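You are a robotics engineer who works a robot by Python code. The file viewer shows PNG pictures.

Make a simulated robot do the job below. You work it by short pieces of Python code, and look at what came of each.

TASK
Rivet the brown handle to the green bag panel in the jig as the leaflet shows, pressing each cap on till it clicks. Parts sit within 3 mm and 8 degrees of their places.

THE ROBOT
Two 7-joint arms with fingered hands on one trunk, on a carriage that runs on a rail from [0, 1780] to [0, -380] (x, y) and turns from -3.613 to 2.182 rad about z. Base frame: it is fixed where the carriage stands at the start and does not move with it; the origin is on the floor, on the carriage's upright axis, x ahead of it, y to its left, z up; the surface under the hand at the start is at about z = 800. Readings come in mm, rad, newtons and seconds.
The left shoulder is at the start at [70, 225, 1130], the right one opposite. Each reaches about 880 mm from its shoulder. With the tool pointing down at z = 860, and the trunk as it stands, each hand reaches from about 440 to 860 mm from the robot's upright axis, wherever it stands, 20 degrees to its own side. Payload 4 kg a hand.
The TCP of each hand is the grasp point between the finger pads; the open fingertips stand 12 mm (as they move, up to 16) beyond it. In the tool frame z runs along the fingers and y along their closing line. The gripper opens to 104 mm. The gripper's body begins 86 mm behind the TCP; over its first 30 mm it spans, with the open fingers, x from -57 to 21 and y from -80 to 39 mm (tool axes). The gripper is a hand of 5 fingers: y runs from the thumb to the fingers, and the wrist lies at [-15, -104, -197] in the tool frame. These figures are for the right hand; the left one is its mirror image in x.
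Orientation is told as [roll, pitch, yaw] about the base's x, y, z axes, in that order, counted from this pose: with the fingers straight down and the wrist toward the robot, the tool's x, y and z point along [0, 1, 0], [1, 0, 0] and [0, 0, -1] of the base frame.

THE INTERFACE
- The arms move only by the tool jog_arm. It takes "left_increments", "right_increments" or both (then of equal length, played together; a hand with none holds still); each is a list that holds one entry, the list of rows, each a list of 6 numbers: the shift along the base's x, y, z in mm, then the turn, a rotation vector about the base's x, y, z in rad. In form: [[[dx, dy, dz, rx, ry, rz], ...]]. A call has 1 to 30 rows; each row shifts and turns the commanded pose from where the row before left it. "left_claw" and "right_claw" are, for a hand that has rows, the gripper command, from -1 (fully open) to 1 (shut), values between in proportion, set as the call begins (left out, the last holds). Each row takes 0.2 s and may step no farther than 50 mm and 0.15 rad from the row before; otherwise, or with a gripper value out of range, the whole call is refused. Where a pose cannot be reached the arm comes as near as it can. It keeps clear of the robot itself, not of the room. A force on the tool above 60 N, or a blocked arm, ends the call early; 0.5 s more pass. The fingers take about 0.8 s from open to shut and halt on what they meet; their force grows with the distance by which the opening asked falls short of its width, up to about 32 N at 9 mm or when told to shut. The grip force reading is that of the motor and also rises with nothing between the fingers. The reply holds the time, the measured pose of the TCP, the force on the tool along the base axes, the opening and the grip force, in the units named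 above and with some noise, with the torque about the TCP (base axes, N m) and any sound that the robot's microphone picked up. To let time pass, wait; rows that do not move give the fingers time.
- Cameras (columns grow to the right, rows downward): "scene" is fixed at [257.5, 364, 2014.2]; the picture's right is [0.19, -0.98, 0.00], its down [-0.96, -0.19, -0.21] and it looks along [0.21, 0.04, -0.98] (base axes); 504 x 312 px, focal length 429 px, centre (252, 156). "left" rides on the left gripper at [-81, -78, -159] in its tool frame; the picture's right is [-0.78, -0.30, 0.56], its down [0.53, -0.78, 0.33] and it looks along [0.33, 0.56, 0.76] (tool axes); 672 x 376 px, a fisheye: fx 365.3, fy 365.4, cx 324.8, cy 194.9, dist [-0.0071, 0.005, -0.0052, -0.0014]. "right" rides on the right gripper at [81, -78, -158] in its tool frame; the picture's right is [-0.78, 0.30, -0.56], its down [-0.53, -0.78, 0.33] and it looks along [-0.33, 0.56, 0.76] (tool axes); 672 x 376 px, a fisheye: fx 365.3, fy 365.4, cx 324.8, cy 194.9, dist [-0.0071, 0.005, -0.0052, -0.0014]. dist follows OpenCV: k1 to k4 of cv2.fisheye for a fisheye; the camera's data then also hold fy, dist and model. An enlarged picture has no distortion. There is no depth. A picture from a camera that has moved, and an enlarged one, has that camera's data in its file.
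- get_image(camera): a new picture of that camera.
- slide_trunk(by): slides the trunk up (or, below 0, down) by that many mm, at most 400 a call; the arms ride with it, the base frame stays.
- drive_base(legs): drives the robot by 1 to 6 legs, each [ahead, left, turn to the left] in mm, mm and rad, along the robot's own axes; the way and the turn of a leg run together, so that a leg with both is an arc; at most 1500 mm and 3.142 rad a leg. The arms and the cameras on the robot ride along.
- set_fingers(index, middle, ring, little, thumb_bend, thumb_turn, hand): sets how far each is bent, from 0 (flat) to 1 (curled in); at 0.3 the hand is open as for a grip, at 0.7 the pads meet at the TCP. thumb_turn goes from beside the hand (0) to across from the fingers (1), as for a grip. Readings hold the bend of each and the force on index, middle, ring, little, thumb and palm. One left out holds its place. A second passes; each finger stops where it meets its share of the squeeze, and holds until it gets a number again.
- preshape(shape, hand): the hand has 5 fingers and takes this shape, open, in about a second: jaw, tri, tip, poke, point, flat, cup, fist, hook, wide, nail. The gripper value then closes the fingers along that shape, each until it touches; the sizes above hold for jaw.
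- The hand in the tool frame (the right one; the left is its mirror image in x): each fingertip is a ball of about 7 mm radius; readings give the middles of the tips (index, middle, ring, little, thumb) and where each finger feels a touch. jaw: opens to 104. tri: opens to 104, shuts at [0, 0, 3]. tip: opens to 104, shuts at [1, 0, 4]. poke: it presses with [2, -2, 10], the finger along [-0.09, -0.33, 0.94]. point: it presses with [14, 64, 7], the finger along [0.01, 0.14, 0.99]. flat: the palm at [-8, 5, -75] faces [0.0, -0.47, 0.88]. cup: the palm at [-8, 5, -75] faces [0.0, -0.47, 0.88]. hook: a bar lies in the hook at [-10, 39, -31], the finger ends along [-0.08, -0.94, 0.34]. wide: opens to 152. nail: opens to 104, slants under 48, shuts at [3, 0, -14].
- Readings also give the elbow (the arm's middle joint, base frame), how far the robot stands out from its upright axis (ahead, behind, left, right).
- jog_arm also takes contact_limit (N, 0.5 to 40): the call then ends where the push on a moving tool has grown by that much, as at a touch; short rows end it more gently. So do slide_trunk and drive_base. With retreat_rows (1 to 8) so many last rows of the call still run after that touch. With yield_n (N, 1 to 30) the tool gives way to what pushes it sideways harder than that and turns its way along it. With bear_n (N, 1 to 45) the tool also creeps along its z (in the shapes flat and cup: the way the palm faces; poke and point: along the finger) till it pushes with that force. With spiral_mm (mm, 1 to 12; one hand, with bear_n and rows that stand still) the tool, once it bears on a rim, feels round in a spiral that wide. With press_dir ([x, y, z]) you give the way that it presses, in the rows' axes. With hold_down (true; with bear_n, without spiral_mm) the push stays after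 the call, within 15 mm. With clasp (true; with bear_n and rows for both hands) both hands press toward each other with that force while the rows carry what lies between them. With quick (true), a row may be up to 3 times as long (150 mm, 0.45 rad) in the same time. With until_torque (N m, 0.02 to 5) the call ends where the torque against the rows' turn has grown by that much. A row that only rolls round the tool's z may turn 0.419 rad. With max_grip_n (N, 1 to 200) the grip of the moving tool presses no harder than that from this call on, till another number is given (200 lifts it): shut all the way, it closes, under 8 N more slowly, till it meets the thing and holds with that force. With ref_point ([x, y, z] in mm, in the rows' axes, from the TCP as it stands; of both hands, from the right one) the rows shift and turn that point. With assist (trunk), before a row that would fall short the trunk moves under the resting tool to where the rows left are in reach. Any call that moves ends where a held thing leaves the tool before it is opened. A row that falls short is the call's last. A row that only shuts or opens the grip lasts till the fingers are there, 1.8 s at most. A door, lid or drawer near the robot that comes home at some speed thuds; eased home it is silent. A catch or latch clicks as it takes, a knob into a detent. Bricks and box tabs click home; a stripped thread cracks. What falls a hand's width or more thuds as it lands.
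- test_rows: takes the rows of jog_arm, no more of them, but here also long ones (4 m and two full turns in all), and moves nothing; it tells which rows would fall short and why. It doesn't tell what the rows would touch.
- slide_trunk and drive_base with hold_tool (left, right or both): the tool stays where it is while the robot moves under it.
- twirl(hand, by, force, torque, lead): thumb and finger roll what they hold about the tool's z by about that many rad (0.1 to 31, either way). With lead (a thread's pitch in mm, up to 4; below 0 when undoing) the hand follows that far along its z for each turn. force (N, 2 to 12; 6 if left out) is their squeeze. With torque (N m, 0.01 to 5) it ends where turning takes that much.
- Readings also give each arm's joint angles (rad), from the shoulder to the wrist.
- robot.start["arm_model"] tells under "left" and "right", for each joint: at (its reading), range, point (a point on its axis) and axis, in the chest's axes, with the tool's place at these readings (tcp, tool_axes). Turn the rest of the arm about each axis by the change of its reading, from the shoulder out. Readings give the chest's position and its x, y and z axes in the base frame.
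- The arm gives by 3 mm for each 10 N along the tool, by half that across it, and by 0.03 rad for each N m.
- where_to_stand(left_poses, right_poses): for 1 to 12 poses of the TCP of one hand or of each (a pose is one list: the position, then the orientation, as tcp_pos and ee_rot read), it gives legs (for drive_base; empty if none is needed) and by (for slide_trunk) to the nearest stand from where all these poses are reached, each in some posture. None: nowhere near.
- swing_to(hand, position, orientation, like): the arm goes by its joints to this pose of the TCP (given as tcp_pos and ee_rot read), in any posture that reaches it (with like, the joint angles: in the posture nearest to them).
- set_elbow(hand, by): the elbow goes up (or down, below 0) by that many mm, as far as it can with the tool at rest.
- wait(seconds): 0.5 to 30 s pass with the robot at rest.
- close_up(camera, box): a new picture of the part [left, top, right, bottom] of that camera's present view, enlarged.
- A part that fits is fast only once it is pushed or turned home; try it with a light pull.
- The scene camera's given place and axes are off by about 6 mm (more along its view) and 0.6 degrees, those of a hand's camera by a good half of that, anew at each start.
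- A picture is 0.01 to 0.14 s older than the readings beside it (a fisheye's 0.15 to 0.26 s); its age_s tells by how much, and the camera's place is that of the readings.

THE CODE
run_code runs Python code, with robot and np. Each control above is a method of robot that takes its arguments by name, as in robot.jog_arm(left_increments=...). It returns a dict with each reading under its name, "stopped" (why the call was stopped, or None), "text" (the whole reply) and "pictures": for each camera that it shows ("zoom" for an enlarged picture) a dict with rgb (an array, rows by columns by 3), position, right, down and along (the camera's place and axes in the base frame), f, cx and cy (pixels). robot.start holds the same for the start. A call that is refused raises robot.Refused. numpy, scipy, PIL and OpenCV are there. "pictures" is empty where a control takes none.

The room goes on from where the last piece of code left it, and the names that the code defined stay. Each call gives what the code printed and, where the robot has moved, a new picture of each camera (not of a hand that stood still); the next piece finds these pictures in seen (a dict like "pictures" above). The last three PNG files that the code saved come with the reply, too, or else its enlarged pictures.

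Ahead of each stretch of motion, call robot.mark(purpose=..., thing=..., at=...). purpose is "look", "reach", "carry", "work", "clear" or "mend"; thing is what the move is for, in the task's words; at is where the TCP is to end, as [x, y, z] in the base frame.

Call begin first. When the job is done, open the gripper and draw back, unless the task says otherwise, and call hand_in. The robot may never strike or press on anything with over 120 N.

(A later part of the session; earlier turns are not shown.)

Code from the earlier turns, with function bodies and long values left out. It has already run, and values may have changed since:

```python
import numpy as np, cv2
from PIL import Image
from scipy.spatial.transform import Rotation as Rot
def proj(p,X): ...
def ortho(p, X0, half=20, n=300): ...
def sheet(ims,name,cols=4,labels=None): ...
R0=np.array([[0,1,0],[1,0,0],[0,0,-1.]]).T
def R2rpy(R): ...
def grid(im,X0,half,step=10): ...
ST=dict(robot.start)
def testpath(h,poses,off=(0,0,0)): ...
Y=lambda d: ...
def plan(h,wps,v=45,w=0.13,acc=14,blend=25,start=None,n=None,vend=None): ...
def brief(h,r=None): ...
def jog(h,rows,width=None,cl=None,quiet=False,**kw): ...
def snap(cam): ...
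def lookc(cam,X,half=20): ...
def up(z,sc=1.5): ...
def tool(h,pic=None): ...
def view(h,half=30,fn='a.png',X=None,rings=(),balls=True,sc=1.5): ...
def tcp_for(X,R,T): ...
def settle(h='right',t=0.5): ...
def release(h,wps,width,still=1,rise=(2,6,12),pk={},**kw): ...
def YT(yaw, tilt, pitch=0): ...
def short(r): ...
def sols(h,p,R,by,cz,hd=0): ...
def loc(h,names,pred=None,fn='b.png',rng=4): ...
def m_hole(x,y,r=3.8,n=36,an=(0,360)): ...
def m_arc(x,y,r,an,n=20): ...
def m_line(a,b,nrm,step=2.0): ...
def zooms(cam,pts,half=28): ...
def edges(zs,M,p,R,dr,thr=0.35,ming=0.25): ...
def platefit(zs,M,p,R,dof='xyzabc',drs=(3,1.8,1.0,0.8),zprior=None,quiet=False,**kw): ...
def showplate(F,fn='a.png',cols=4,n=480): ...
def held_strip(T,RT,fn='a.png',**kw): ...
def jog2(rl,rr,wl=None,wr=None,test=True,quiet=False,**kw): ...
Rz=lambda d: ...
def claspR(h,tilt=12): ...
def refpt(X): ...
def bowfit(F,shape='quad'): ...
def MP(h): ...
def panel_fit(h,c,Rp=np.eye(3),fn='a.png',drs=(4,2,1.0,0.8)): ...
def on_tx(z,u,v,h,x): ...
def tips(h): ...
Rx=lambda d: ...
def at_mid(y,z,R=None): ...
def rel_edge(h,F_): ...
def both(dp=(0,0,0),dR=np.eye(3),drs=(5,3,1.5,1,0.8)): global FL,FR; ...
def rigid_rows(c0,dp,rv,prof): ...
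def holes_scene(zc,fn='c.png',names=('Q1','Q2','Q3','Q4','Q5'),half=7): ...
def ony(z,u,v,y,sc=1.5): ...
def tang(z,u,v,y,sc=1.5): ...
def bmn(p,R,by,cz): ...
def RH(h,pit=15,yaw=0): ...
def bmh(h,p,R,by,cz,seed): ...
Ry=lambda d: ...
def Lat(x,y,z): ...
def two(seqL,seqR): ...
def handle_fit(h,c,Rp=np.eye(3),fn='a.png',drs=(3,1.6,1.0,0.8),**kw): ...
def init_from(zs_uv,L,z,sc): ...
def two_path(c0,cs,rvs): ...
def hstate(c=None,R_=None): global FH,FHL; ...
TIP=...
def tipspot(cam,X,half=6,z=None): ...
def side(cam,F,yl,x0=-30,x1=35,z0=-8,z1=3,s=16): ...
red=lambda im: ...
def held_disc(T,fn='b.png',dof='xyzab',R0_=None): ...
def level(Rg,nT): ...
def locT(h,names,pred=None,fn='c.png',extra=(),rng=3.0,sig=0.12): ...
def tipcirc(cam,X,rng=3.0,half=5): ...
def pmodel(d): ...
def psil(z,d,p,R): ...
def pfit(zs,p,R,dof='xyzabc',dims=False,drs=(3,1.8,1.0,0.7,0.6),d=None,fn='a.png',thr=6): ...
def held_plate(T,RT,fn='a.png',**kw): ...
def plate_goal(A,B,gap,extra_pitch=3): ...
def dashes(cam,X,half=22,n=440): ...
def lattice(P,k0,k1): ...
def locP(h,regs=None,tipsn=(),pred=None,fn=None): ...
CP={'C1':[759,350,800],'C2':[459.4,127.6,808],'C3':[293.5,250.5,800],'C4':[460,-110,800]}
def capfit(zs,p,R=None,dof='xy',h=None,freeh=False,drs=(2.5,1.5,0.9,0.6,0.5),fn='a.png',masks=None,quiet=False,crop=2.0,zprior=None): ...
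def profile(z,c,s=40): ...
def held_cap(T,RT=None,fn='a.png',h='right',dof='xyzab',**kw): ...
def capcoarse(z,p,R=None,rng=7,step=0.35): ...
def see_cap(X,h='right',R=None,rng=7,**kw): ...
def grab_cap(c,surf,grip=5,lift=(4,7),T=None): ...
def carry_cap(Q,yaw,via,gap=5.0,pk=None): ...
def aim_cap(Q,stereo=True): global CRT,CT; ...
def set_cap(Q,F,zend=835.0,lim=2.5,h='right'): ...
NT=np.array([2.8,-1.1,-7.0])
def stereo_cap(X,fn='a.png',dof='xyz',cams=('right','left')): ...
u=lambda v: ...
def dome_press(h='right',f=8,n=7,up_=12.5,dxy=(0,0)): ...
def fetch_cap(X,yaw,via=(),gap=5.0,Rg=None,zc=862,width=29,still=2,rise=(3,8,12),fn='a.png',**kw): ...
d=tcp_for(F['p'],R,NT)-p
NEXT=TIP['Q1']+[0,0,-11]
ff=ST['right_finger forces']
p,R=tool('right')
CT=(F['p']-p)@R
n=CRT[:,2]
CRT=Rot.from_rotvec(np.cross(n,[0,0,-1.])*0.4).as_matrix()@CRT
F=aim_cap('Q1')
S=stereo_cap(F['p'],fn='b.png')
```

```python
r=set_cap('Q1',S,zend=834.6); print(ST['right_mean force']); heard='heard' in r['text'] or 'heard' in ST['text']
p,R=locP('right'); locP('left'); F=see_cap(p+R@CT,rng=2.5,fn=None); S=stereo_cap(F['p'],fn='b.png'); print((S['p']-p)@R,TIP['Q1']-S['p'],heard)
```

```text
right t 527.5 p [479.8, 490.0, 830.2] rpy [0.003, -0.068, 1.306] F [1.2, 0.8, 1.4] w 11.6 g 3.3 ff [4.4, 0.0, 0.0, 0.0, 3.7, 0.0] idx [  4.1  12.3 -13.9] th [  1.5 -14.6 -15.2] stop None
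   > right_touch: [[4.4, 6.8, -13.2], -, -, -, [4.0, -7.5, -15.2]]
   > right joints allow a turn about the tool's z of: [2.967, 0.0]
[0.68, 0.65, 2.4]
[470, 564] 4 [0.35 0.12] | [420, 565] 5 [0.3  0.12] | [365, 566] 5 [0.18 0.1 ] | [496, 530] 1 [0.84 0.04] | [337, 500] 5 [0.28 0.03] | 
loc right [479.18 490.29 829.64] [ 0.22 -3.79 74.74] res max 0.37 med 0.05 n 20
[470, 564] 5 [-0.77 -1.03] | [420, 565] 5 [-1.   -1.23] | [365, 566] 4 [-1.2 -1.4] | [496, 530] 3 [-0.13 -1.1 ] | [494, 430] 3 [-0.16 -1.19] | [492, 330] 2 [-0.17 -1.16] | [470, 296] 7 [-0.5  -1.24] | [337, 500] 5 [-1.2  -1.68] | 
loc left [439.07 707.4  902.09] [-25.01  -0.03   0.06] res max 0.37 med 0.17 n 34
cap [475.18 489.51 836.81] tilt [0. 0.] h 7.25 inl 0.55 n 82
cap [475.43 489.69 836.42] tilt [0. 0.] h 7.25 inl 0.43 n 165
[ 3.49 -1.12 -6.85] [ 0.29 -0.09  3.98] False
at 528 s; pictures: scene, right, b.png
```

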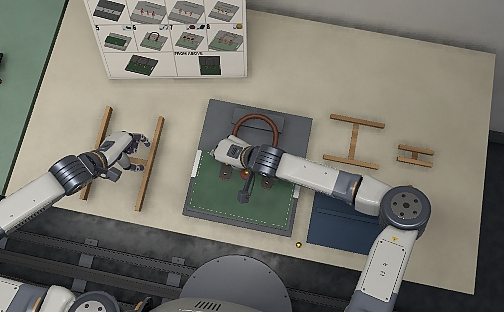

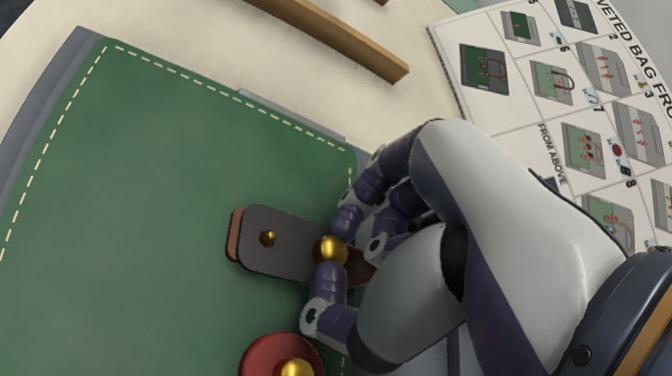

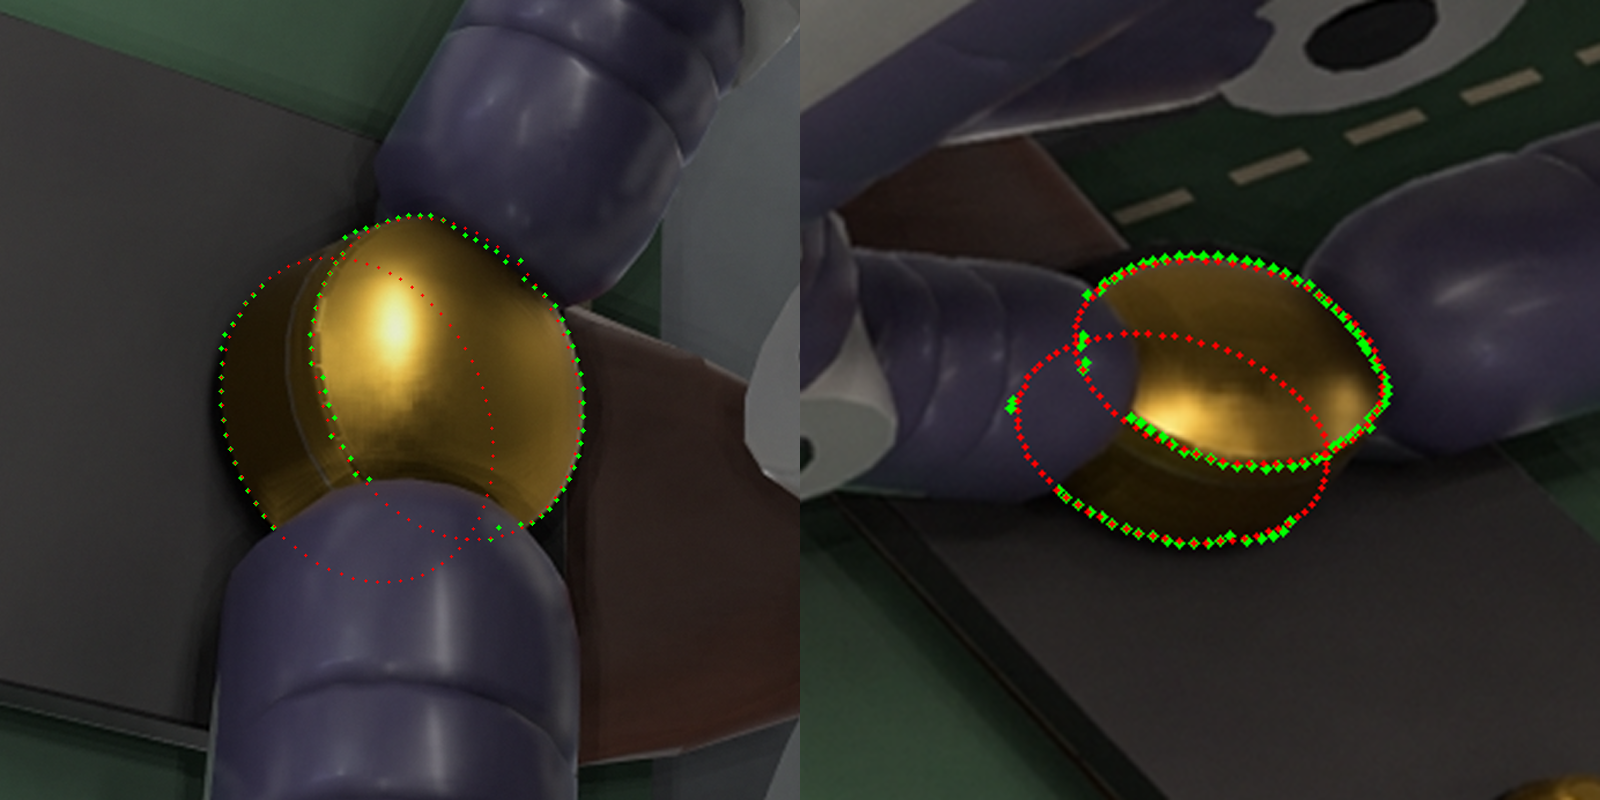

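```python
r=dome_press(up_=14); snap('right'); snap('left'); locP('left')
view('left',half=30,fn='c.png',X=TIP['Q1']+[0,-10,3],balls=False)
# clearance for the cap at the front corner
for yaw in(80,90,100):
  for tl in(0,-12):
    Rg=Rz(yaw)@Rx(tl)@R0; g=tcp_for(CP['C3'],Rg,NT); K=g+np.array([[-9,32,-30],[-28,22,-33],[-9,0,-41],[2,37,-19.5],[2,-41,-26.5]])@Rg.T
    print(yaw,tl,K.round().tolist(),round(float(bmn(g,Rg,397,1193)[0]),2),short(testpath('right',[([470,480,866],Y(75)),([330,290,866],Rg),(g+[0,0,30],Rg),(g,Rg)])))
```

```text
right t 533.1 p [481.5, 490.3, 837.6] rpy [0.001, -0.074, 1.305] F [-0.4, -1.0, 8.1] w 0.0 g 5.8 ff [0.1, 0.0, 0.0, 0.0, 0.0, 0.0] idx [  5.5   3.2 -14.6] th [  3.2  -7.  -16.2] stop None
   > left_mean force: [-0.01, -0.02, -0.01]
   > right_mean force: [-0.06, -0.31, 5.5]
   > right joints allow a turn about the tool's z of: [2.967, 0.0]
   > heard: snap
[470, 564] 4 [-0.39  0.39] | [420, 565] 5 [-0.31  0.11] | [365, 566] 4 [-0.32 -0.14] | [496, 530] 3 [0.06 0.52] | [494, 430] 1 [ 3.53 -0.32] | [492, 330] 5 [-0.21  1.61] | [470, 296] 7 [-0.41  1.6 ] | [337, 500] 5 [-0.35 -0.39] | 
loc left [438.44 706.99 902.03] [-25.06  -0.19   0.02] res max 3.25 med 0.15 n 34
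80 0 [[312.0, 280.0, 823.0], [329.0, 267.0, 826.0], [306.0, 249.0, 834.0], [302.0, 287.0, 812.0], [288.0, 210.0, 820.0]] 0.2 every row is in reach
80 -12 [[307.0, 281.0, 825.0], [323.0, 268.0, 832.0], [299.0, 250.0, 836.0], [299.0, 287.0, 812.0], [284.0, 211.0, 819.0]] 0.11 every row is in reach
90 0 [[306.0, 283.0, 823.0], [325.0, 273.0, 826.0], [306.0, 251.0, 834.0], [295.0, 288.0, 812.0], [295.0, 210.0, 820.0]] 0.25 every row is in reach
90 -12 [[301.0, 283.0, 825.0], [319.0, 273.0, 832.0], [299.0, 251.0, 836.0], [292.0, 288.0, 812.0], [291.0, 210.0, 819.0]] 0.15 every row is in reach
100 0 [[300.0, 284.0, 823.0], [321.0, 278.0, 826.0], [306.0, 253.0, 834.0], [288.0, 287.0, 812.0], [302.0, 210.0, 820.0]] 0.29 every row is in reach
100 -12 [[295.0, 283.0, 825.0], [315.0, 277.0, 832.0], [298.0, 251.0, 836.0], [286.0, 287.0, 812.0], [298.0, 210.0, 819.0]] 0.19 every row is in reach
at 533 s; pictures: scene, right, c.png
```

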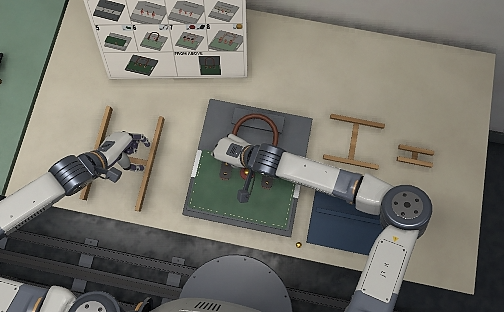

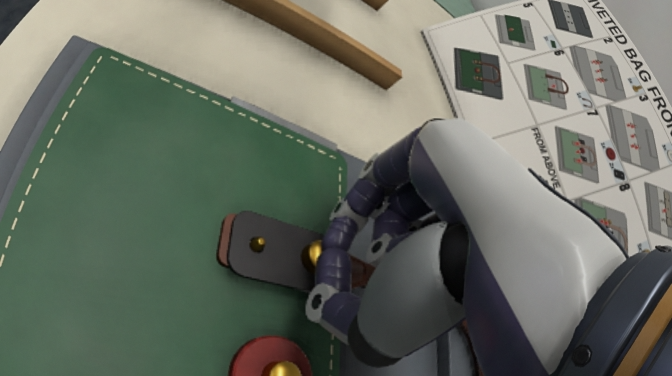

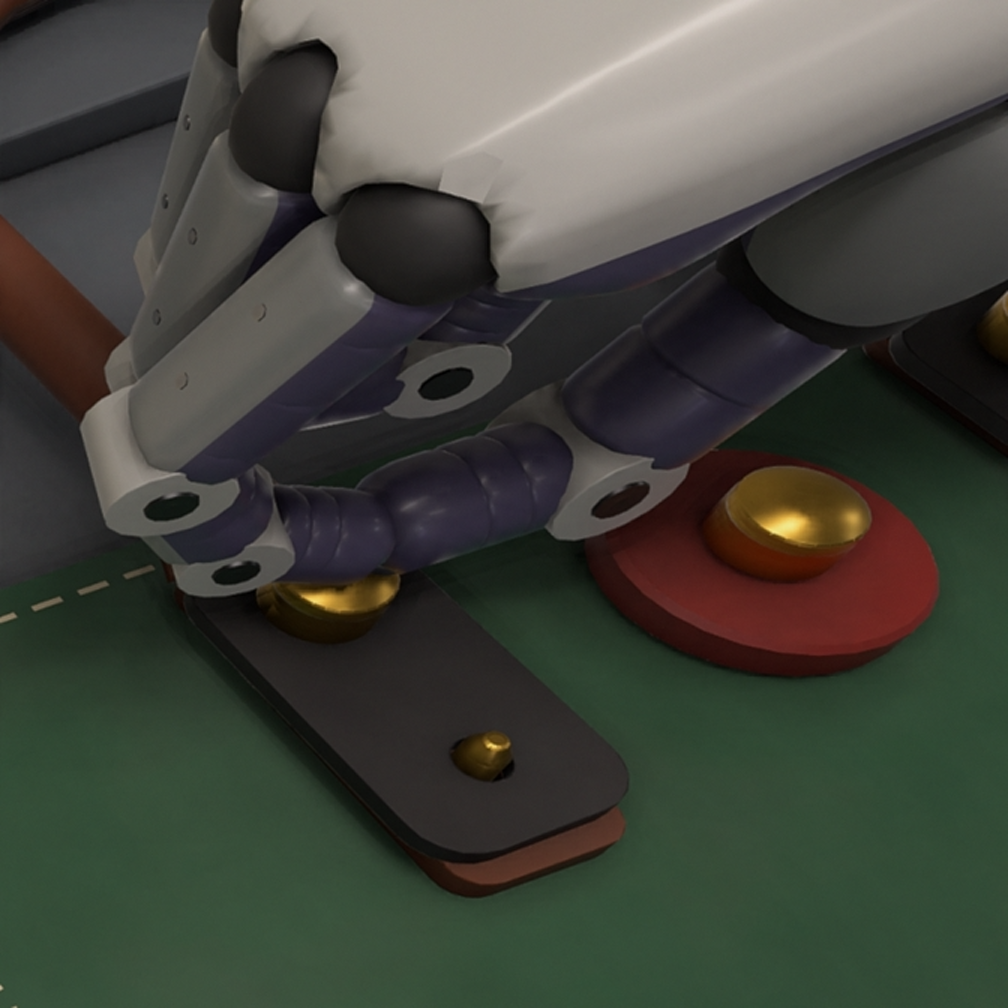

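```python
snap('scene'); ims=[]
for zz in(817.8,808.):
    X=np.array([305,252,zz]); z=lookc('scene',X,55); ims.append(grid(ortho(z,X,50,700),X,50,10))
sheet(ims,'a.png',2)
Fs=see_cap(CP['C3'],h='scene',rng=3,fn=None)
locP('left'); zl=lookc('left',TIP['Q1']+[0,-10,3],30)
p,R=tool('right')
for nm,(u,v),x in(('mid PIP rim',(106,378),-2),('ring PIP rim',(135,262),-20),('mid DIP',(448,383),-2)): print(nm,on_tx(zl,u/1.5,v/1.5,'right',x))
```

```text
cap [294.24 249.55 800.  ] tilt [0. 0.] h 7.25 inl 0.67 n 72
[470, 564] 4 [-0.38  0.39] | [420, 565] 5 [-0.31  0.11] | [365, 566] 4 [-0.32 -0.14] | [496, 530] 3 [0.05 0.52] | [492, 330] 5 [-0.21  1.62] | [470, 296] 6 [-0.4   1.58] | [337, 500] 5 [-0.35 -0.39] | 
loc left [438.36 707.16 902.6 ] [-25.01  -0.23   0.03] res max 0.37 med 0.15 n 32
mid PIP rim [ -2.    46.59 -45.31]
ring PIP rim [-20.    37.26 -48.65]
mid DIP [ -2.    -2.03 -37.33]
at 533 s; pictures: a.png
```

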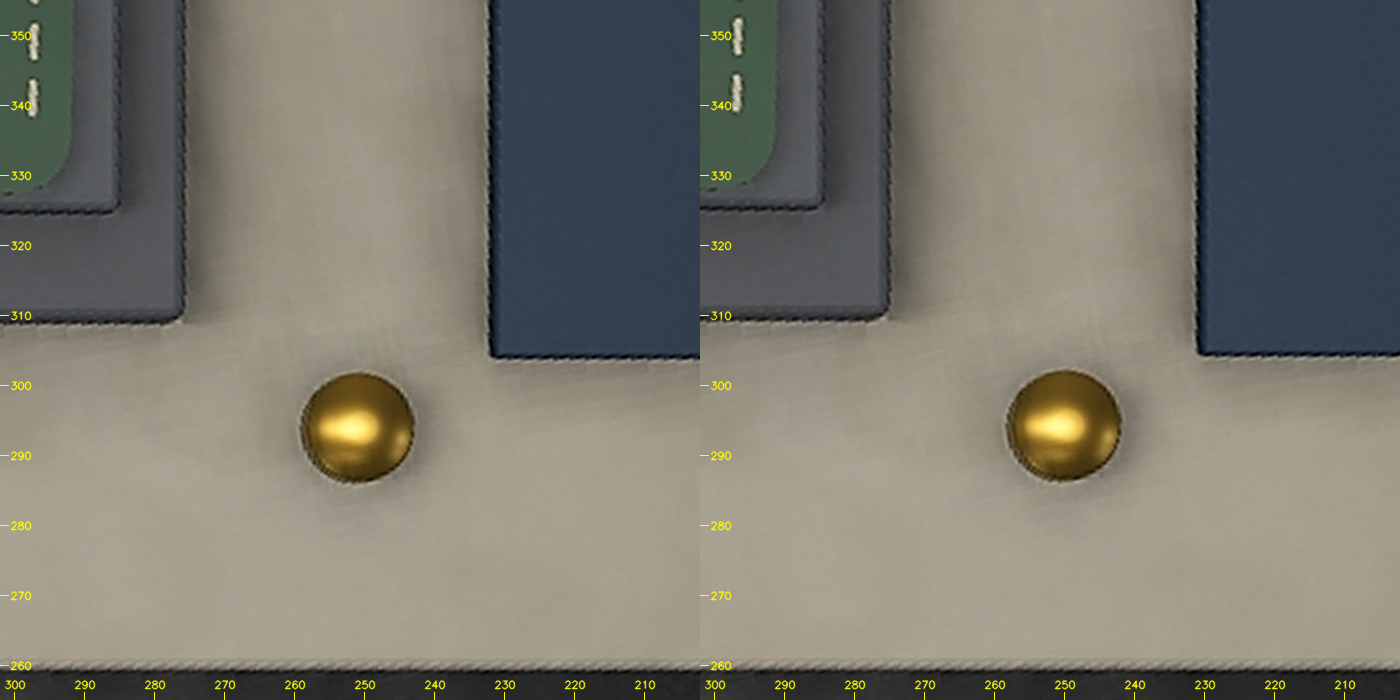

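```python
p,R=tool('right'); z=lookc('right',p+R@[-8,15,-35],30); Image.fromarray(up(z,1.5)).save('a.png'); zK=z
for X in([-2,-2,-39],[-2,28,-36],[-20,22,-40]): print(X,proj(z,p+R@X)*1.5)
```

```text
[-2, -2, -39] [392.58 662.33]
[-2, 28, -36] [460.72 272.35]
[-20, 22, -40] [687.01 474.44]
at 533 s; pictures: a.png
```

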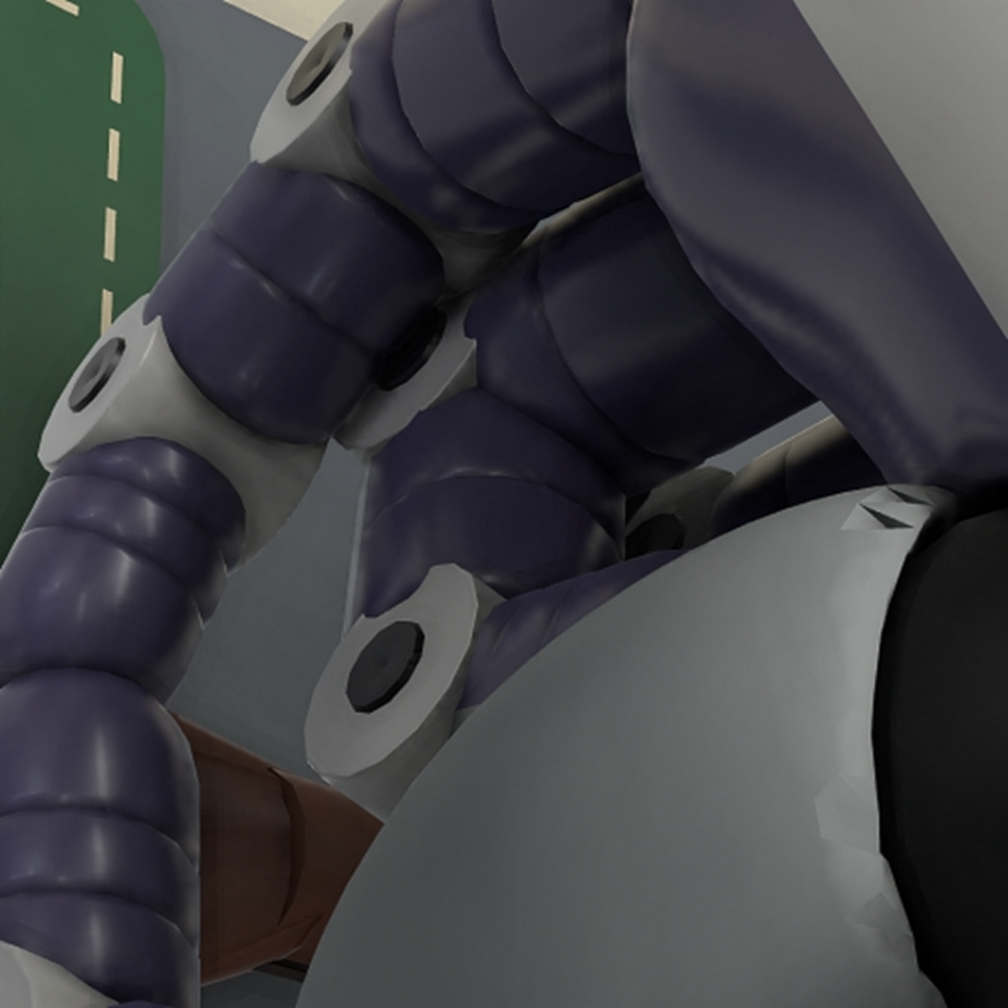

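```python
def release(h,wps,width,still=1,rise=(2,6,12),pk={},pre=0,**kw):
    p,R=tool(h); rise=list(rise); rows=[[0]*6]*still+[[0,0,d+(pre if i==0 else 0),0,0,0] for i,d in enumerate(rise)]
    pk=dict(pk); pk['start']=(p+[0,0,sum(rise)],R)
    rows=rows+plan(h,wps,**pk); assert len(rows)<=30,len(rows)
    t=robot.test_rows(**{h+'_increments':[rows]})['text']
    if not t.startswith('every row'): print(t); raise RuntimeError('reach')
    r=jog(h,rows,width=width,**kw); settle(h); p,R=tool(h); print('  cam-tool',p,R2rpy(R)*1000); return r
X=np.array([294.24,249.55,800]); Rg=Y(86); g=tcp_for(X+[0,0,11],Rg,NT); p,R=locP('right')
robot.mark(purpose='reach',thing='cap',at=[float(x) for x in g-[0,0,11]])
r=release('right',[(np.r_[p[:2]+[-10,-10],860],None),(np.r_[g[:2]+[6,8],850],Rg),(g,Rg)],27,still=0,rise=(1,8),pre=6,pk=dict(v=44,acc=11,blend=22))
F=see_cap(X); p,R=tool('right'); F_=capfit([F['z']],F['p'],dof='xyz',drs=(0.6,0.5),fn=None); print('in tool',(F['p']-p)@R)
view('right',half=55,fn='b.png',X=X+[5,0,10],balls=False)
```

```text
[470, 564] 4 [ 0.29 -0.75] | [420, 565] 5 [ 0.42 -0.53] | [365, 566] 5 [ 0.38 -0.35] | [496, 530] 2 [ 0.62 -0.65] | [337, 500] 5 [ 0.43 -0.45] | 
loc right [480.58 491.55 837.56] [ 0.02 -4.1  74.87] res max 0.35 med 0.07 n 21
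right t 536.4 p [294.8, 247.3, 806.1] rpy [0.001, 0.004, 1.494] F [-0.3, -0.4, -0.1] w 27.6 g 0.0 ff [0.1, 0.0, 0.1, 0.0, 0.0, 0.0] idx [  1.9  21.3 -14.4] th [  1.6 -20.7 -15.4] stop None
   > right joints allow a turn about the tool's z of: [0.698, -4.014]
  cam-tool [294.27 248.64 805.83] [  -0.43    5.19 1495.48]
cap [295.04 249.85 800.  ] tilt [0. 0.] h 7.25 inl 0.76 n 103
cap [294.35 249.31 801.2 ] tilt [0. 0.] h 7.25 inl 0.78 n 103
in tool [-0.68  1.3   5.82]
at 537 s; pictures: scene, right, a.png, b.png
```

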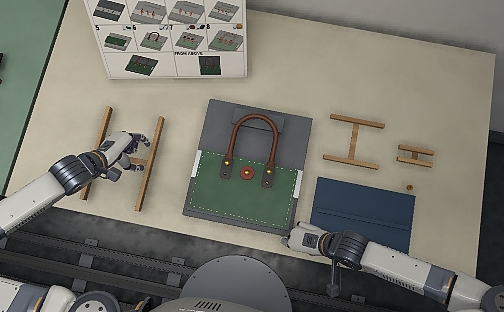

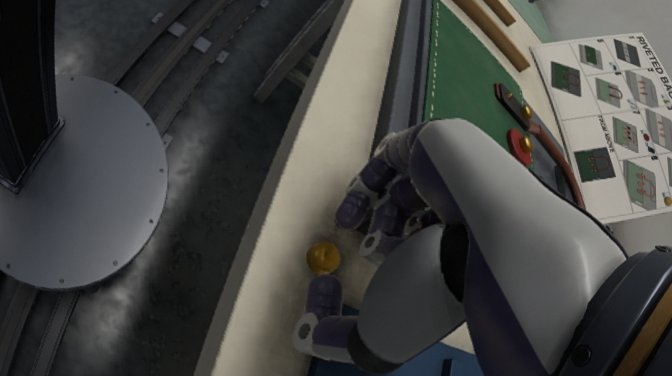

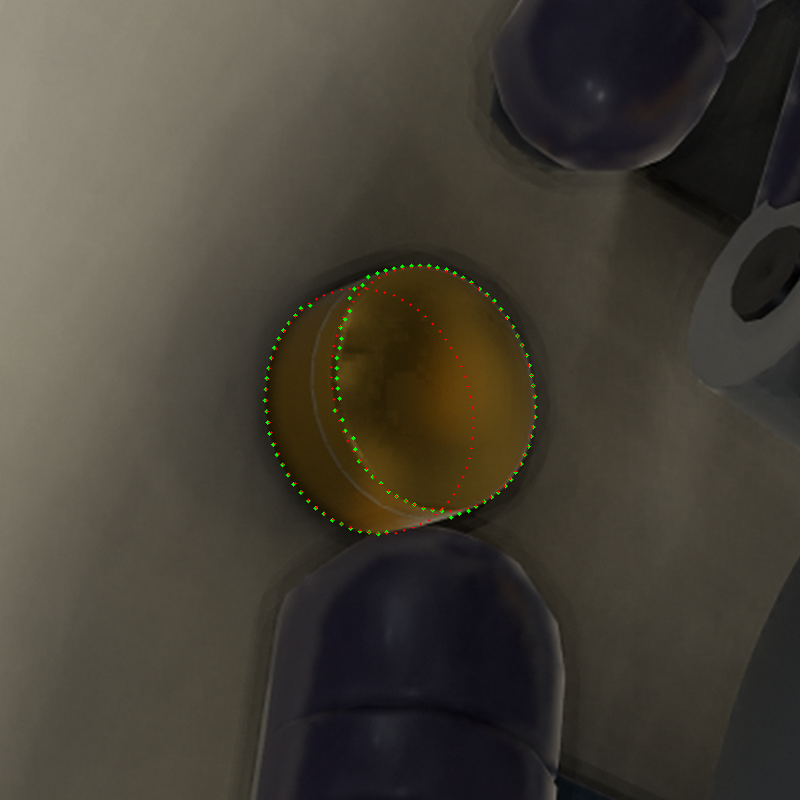

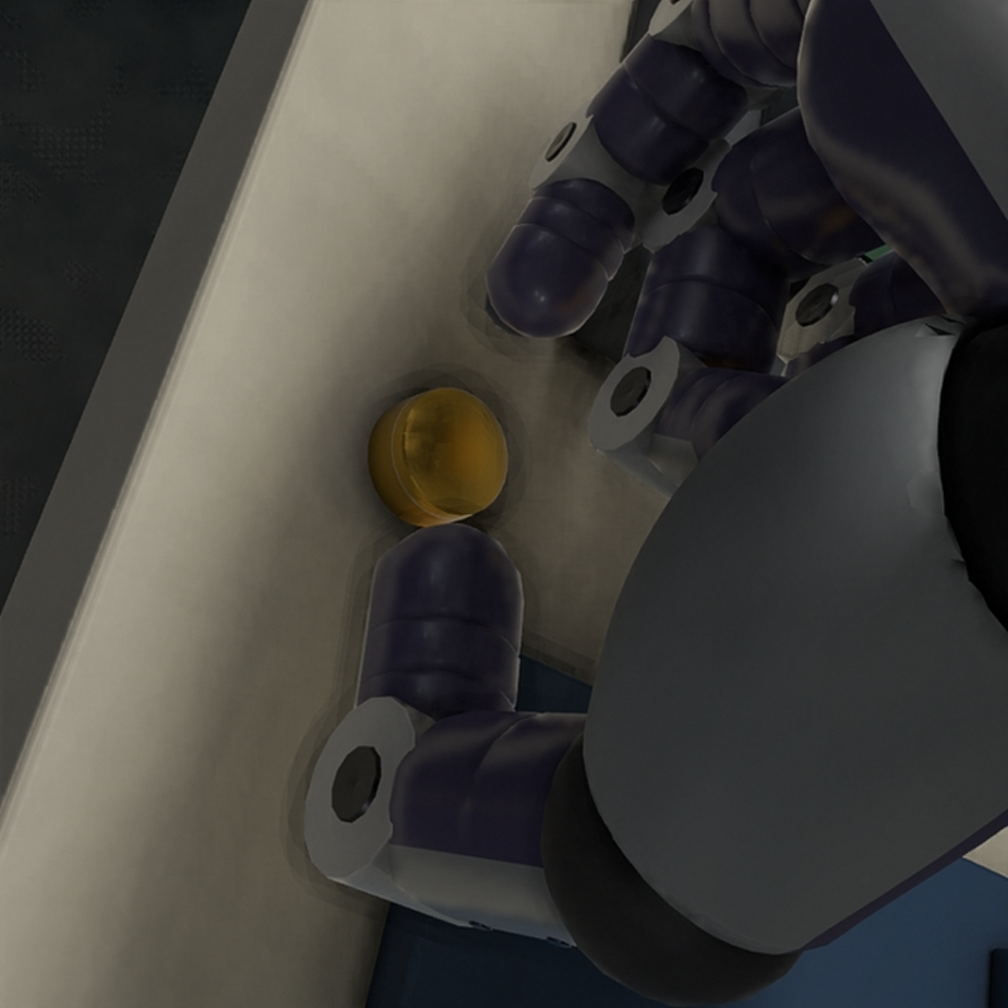

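```python
c=(F['p']+F_['p'])/2; p,R=tool('right'); d=tcp_for(c,R,NT)-p; print(d); H=-d[2]-0.3; NEXT=TIP['Q5']+[0,0,-11]
jog('right',[[d[0]/2,d[1]/2,-H*0.2,0,0,0],[d[0]/2,d[1]/2,-H*0.3,0,0,0],[0,0,-H*0.3,0,0,0],[0,0,-H*0.2,0,0,0]],quiet=True)
jog('right',[[0]*6]*3,bear_n=3); snap('right')
ff=ST['right_finger forces']; p,R=tool('right'); F=see_cap(c,rng=3,dof='xyz'); T=(F['p']-p)@R; print(T)
assert max(ff[1:4])<0.5 and T[2]<-5.5 and abs(T[0]-2.8)<1.6
jog('right',[[0]*6]*4,cl=1,max_grip_n=5,bear_n=3)
ff=ST['right_finger forces']; assert ff[0]>1.5 and ff[4]>1.5 and ST['right_width']>8
robot.mark(purpose='carry',thing='cap',at=[float(x) for x in NEXT])
jog('right',[[0,0,4,0,0,0],[0,0,7,0,0,0]],quiet=True); settle(); brief('right')
p,R=tool('right'); F=see_cap(p+R@NT,rng=4,dof='xyzab',fn='b.png'); CT=(F['p']-p)@R; CRT=R.T@F['R']; print(CT)
```

```text
[  3.31   1.79 -12.24]
right t 539.0 p [300.7, 252.2, 794.9] rpy [-0.003, 0.0, 1.496] F [-1.7, -0.9, 2.6] w 27.6 g 0.0 ff [0.0, 2.4, 0.0, 0.0, 0.0, 0.0] idx [  1.9  21.3 -14.4] th [  1.6 -20.7 -15.4] stop None
   > left_mean force: [0.04, 0.21, -0.34]
   > right_mean force: [-0.4, -0.3, 2.92]
   > right_touch: [-, [-11.0, 32.1, -22.7], -, -, -]
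   > right joints allow a turn about the tool's z of: [1.92, -4.014]
cap [294.82 249.56 800.73] tilt [0. 0.] h 7.25 inl 0.80 n 102
[ 5.   -2.65 -5.61]
Traceback (most recent call last):
  File "code248", line 5, in <module>
    assert max(ff[1:4])<0.5 and T[2]<-5.5 and abs(T[0]-2.8)<1.6
           ^^^^^^^^^^^^^^^^^^^^^^^^^^^^^^^^^^^^^^^^^^^^^^^^^^^^
AssertionError
at 539 s; pictures: scene, right, a.png
```

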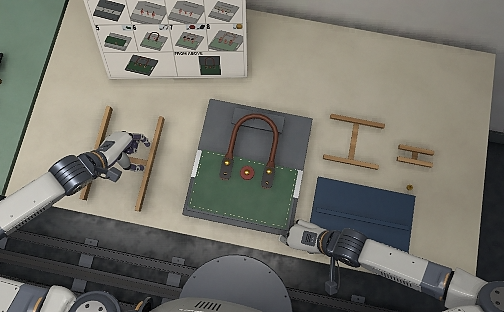

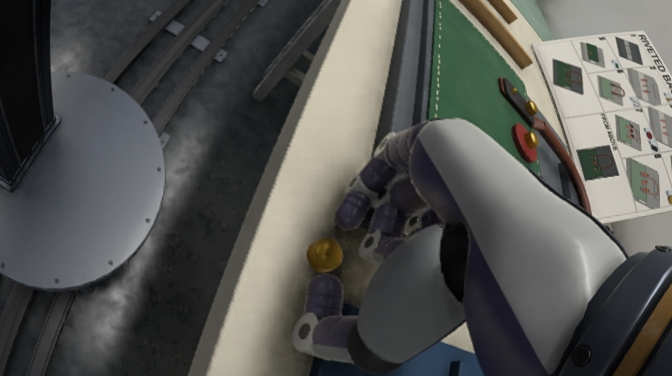

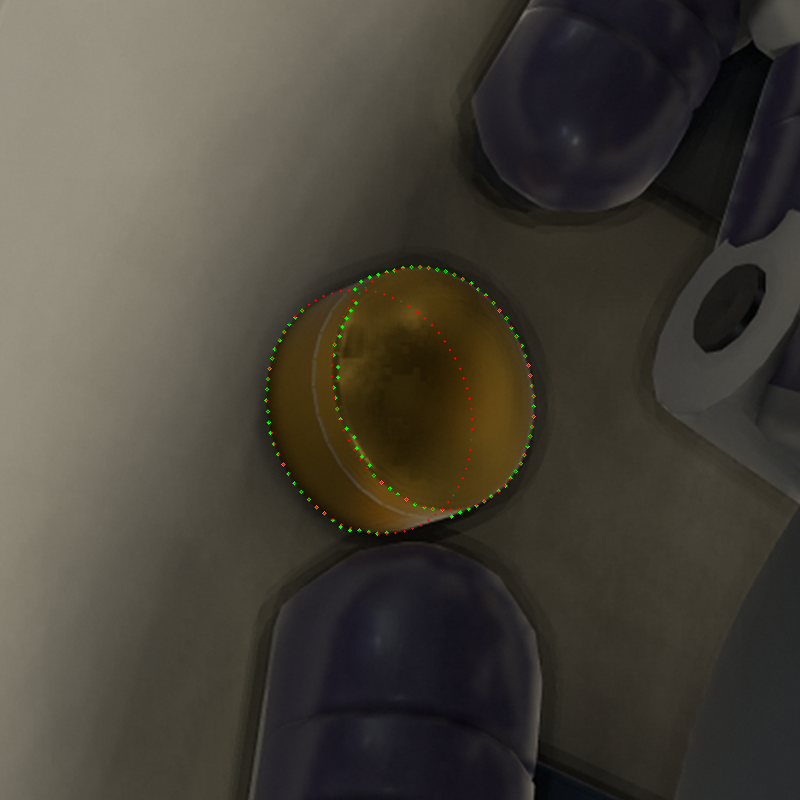

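```python
p,R=tool('right'); Rg=YT(90,-5,-2); c0=p+R@NT; d=F['p']-c0; rv=Rot.from_matrix(Rg@R.T).as_rotvec(); print(d,np.degrees(rv))
rows=[[d[0]*0.45,d[1]*0.45,1.2]+list(rv/2),[d[0]*0.45,d[1]*0.45,0]+list(rv/2)]
jog('right',rows,quiet=True,ref_point=[float(x) for x in c0-p])
jog('right',[[0]*6]*3,bear_n=3); snap('right')
ff=ST['right_finger forces']; p,R=tool('right'); F=see_cap(F['p'],rng=3,dof='xyz'); T=(F['p']-p)@R; print(T)
```

```text
[-2.31 -1.38 -1.39] [ 1.84 -4.97  4.2 ]
right t 540.7 p [299.6, 248.3, 793.2] rpy [-0.08, -0.029, 1.573] F [-1.1, 0.2, 3.8] w 27.8 g 0.0 ff [1.5, 0.0, 0.1, 0.1, 2.5, 0.1] idx [  1.9  21.3 -14.4] th [  1.6 -20.7 -15.4] stop None
   > left_mean force: [0.06, 0.33, -0.1]
   > right_mean force: [-0.06, -0.15, 0.6]
   > right_touch: [[5.9, 17.2, -7.4], -, -, -, [3.0, -20.9, -7.7]]
   > right joints allow a turn about the tool's z of: [1.222, -4.014]
cap [294.07 248.34 800.14] tilt [0. 0.] h 7.25 inl 0.79 n 102
[ 3.3  -1.17 -7.3 ]
at 541 s; pictures: scene, right, a.png
```

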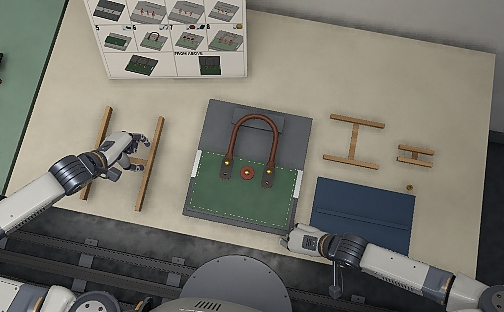

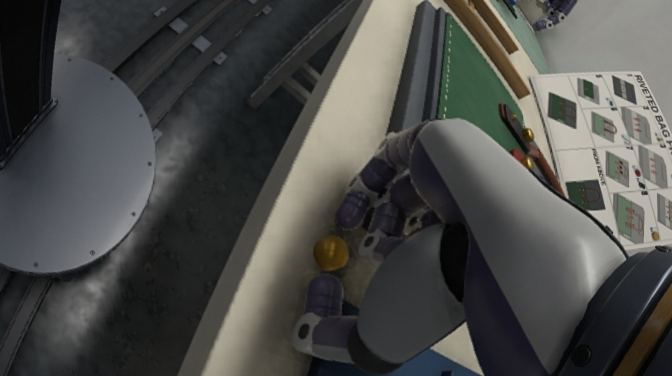

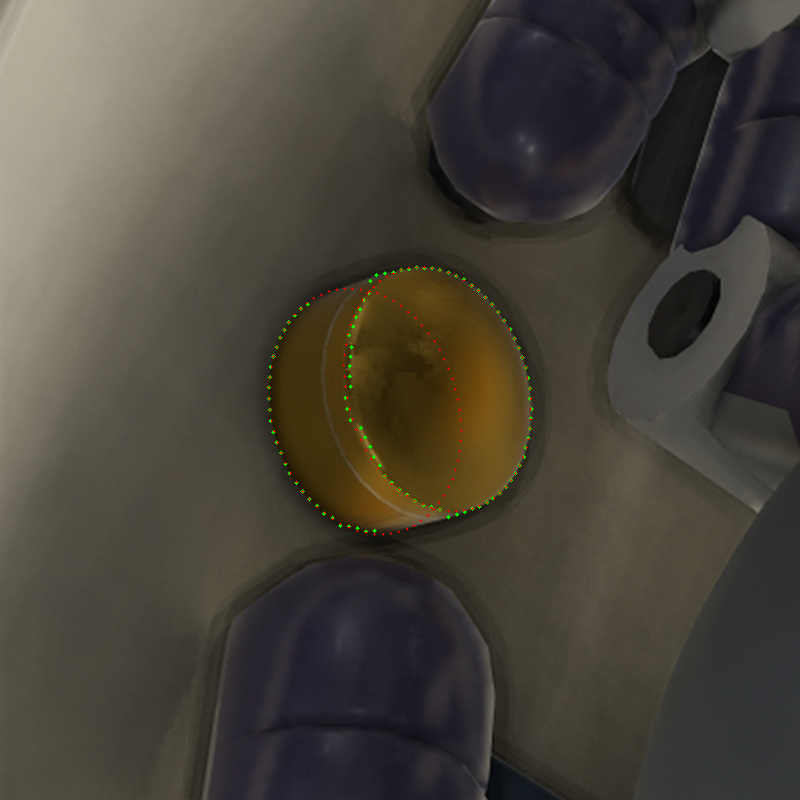

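```python
jog('right',[[0]*6]*4,cl=1,max_grip_n=5,bear_n=3)
ff=ST['right_finger forces']; assert ff[0]>1.5 and ff[4]>1.5 and ST['right_width']>8
robot.mark(purpose='carry',thing='cap',at=[float(x) for x in NEXT])
jog('right',[[0,0,4,0,0,0],[0,0,7,0,0,0]],quiet=True); settle(); brief('right')
p,R=tool('right'); F=see_cap(p+R@NT,rng=4,dof='xyzab',fn='b.png'); CT=(F['p']-p)@R; CRT=R.T@F['R']; print(CT)
```

```text
right t 542.1 p [300.2, 250.9, 793.7] rpy [-0.08, -0.03, 1.573] F [-0.6, 0.6, 4.0] w 13.1 g 4.9 ff [4.5, 0.1, 0.0, 0.0, 1.8, 0.1] idx [  3.6   8.4 -12.7] th [  2.3 -20.1 -15.1] stop None
   > left_mean force: [0.3, 0.11, -0.29]
   > right_mean force: [-1.26, 0.37, 3.17]
   > right_touch: [[7.3, 5.5, -8.3], -, -, -, [-7.3, -41.1, -14.8]]
   > right joints allow a turn about the tool's z of: [1.222, -4.014]
right t 543.5 p [299.1, 250.4, 804.8] rpy [-0.082, -0.029, 1.573] F [-0.2, -0.1, 0.4] w 10.7 g 3.2 ff [3.1, 0.0, 0.0, 0.0, 3.0, 0.0] idx [  4.4   8.9 -12.3] th [  2.3 -17.4 -15.1] stop None
cap [295.17 245.19 809.97] tilt [0.24 4.27] h 7.25 inl 0.70 n 93
[ 3.74 -5.19 -6.93]
at 544 s; pictures: scene, right, b.png
```

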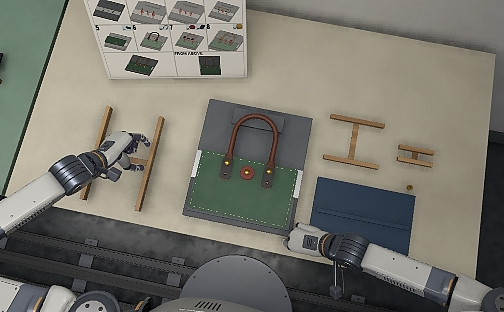

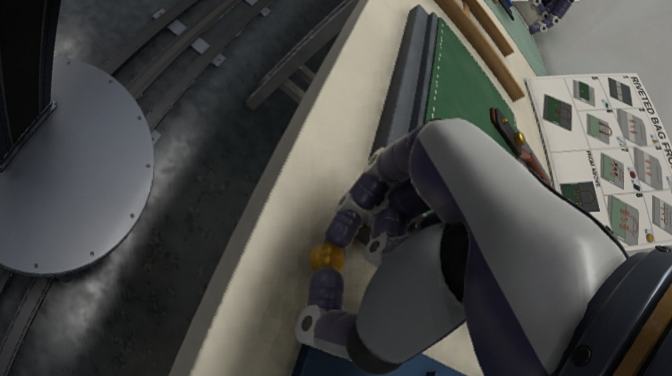

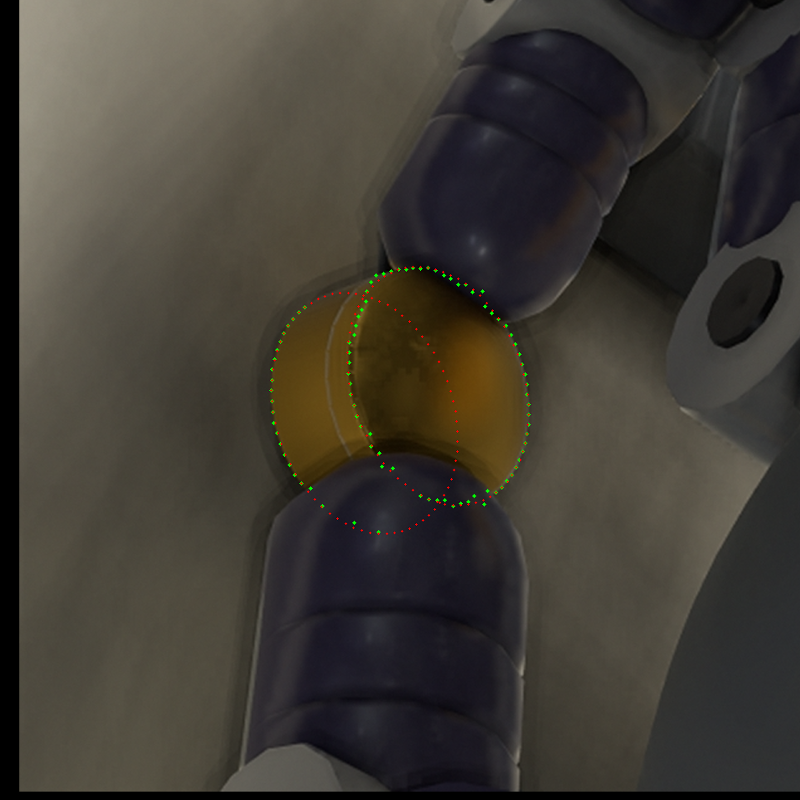

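```python
p,R=tool('right'); nW=F['R'][:,2]*[1,0.5,1]; nW/=np.linalg.norm(nW); CRT=R.T@Rot.from_rotvec(np.cross([0,0,1.],nW)).as_matrix()
r=carry_cap('Q5',88,[([299,251,832],0),([330,278,843],0.3),([425,355,845],1)],pk=dict(v=30,acc=6,blend=18))
F=aim_cap('Q5'); S=stereo_cap(F['p'],fn='b.png'); print(TIP['Q5']-S['p'])
```

```text
right t 546.6 p [446.8, 376.8, 838.9] rpy [-0.09, -0.061, 1.54] F [0.3, 0.1, -0.7] w 10.6 g 3.2 ff [2.9, 0.1, 0.0, 0.0, 2.9, 0.0] idx [  4.4   8.9 -12.3] th [  2.3 -17.4 -15.1] stop None
   > right_touch: [[3.4, 3.8, -13.4], -, -, -, [2.7, -12.0, -13.8]]
   > right joints allow a turn about the tool's z of: [0.0, -2.967]
  cam-tool [445.89 375.46 839.8 ] [ -89.77  -60.2  1542.4 ]
[470, 564] 4 [0.26 0.72] | [420, 565] 5 [0.01 1.16] | [365, 566] 3 [-0.23  1.6 ] | [496, 530] 3 [0.69 0.24] | [365, 298] 5 [ 0.63 -0.86] | [337, 500] 5 [-0.33  1.12] | [336, 430] 5 [-0.08  0.37] | [335, 360] 5 [ 0.12 -0.26] | 
loc right [445.67 376.17 838.66] [-5.38 -3.53 88.23] res max 0.40 med 0.09 n 35
cap [440.88 370.49 845.12] tilt [-0.26  2.04] h 7.25 inl 0.71 n 85
in tool [ 3.96 -5.42 -7.21] to go [ 1.81 -0.38 -4.72]
[470, 564] 5 [ 0.92 -1.99] | [420, 565] 5 [ 0.8 -2.3] | [365, 566] 5 [ 0.48 -2.67] | [496, 530] 4 [ 1.46 -2.  ] | [494, 430] 5 [ 1.59 -2.06] | [337, 500] 4 [ 0.45 -3.16] | 
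loc left [439.21 707.4  902.56] [-24.95  -0.15  -0.01] res max 0.21 med 0.13 n 28
cap [441.28 371.07 844.48] tilt [0. 0.] h 7.25 inl 0.57 n 133
[ 1.41 -0.95 -4.08]
at 547 s; pictures: scene, right, a.png, c.png, b.png
```

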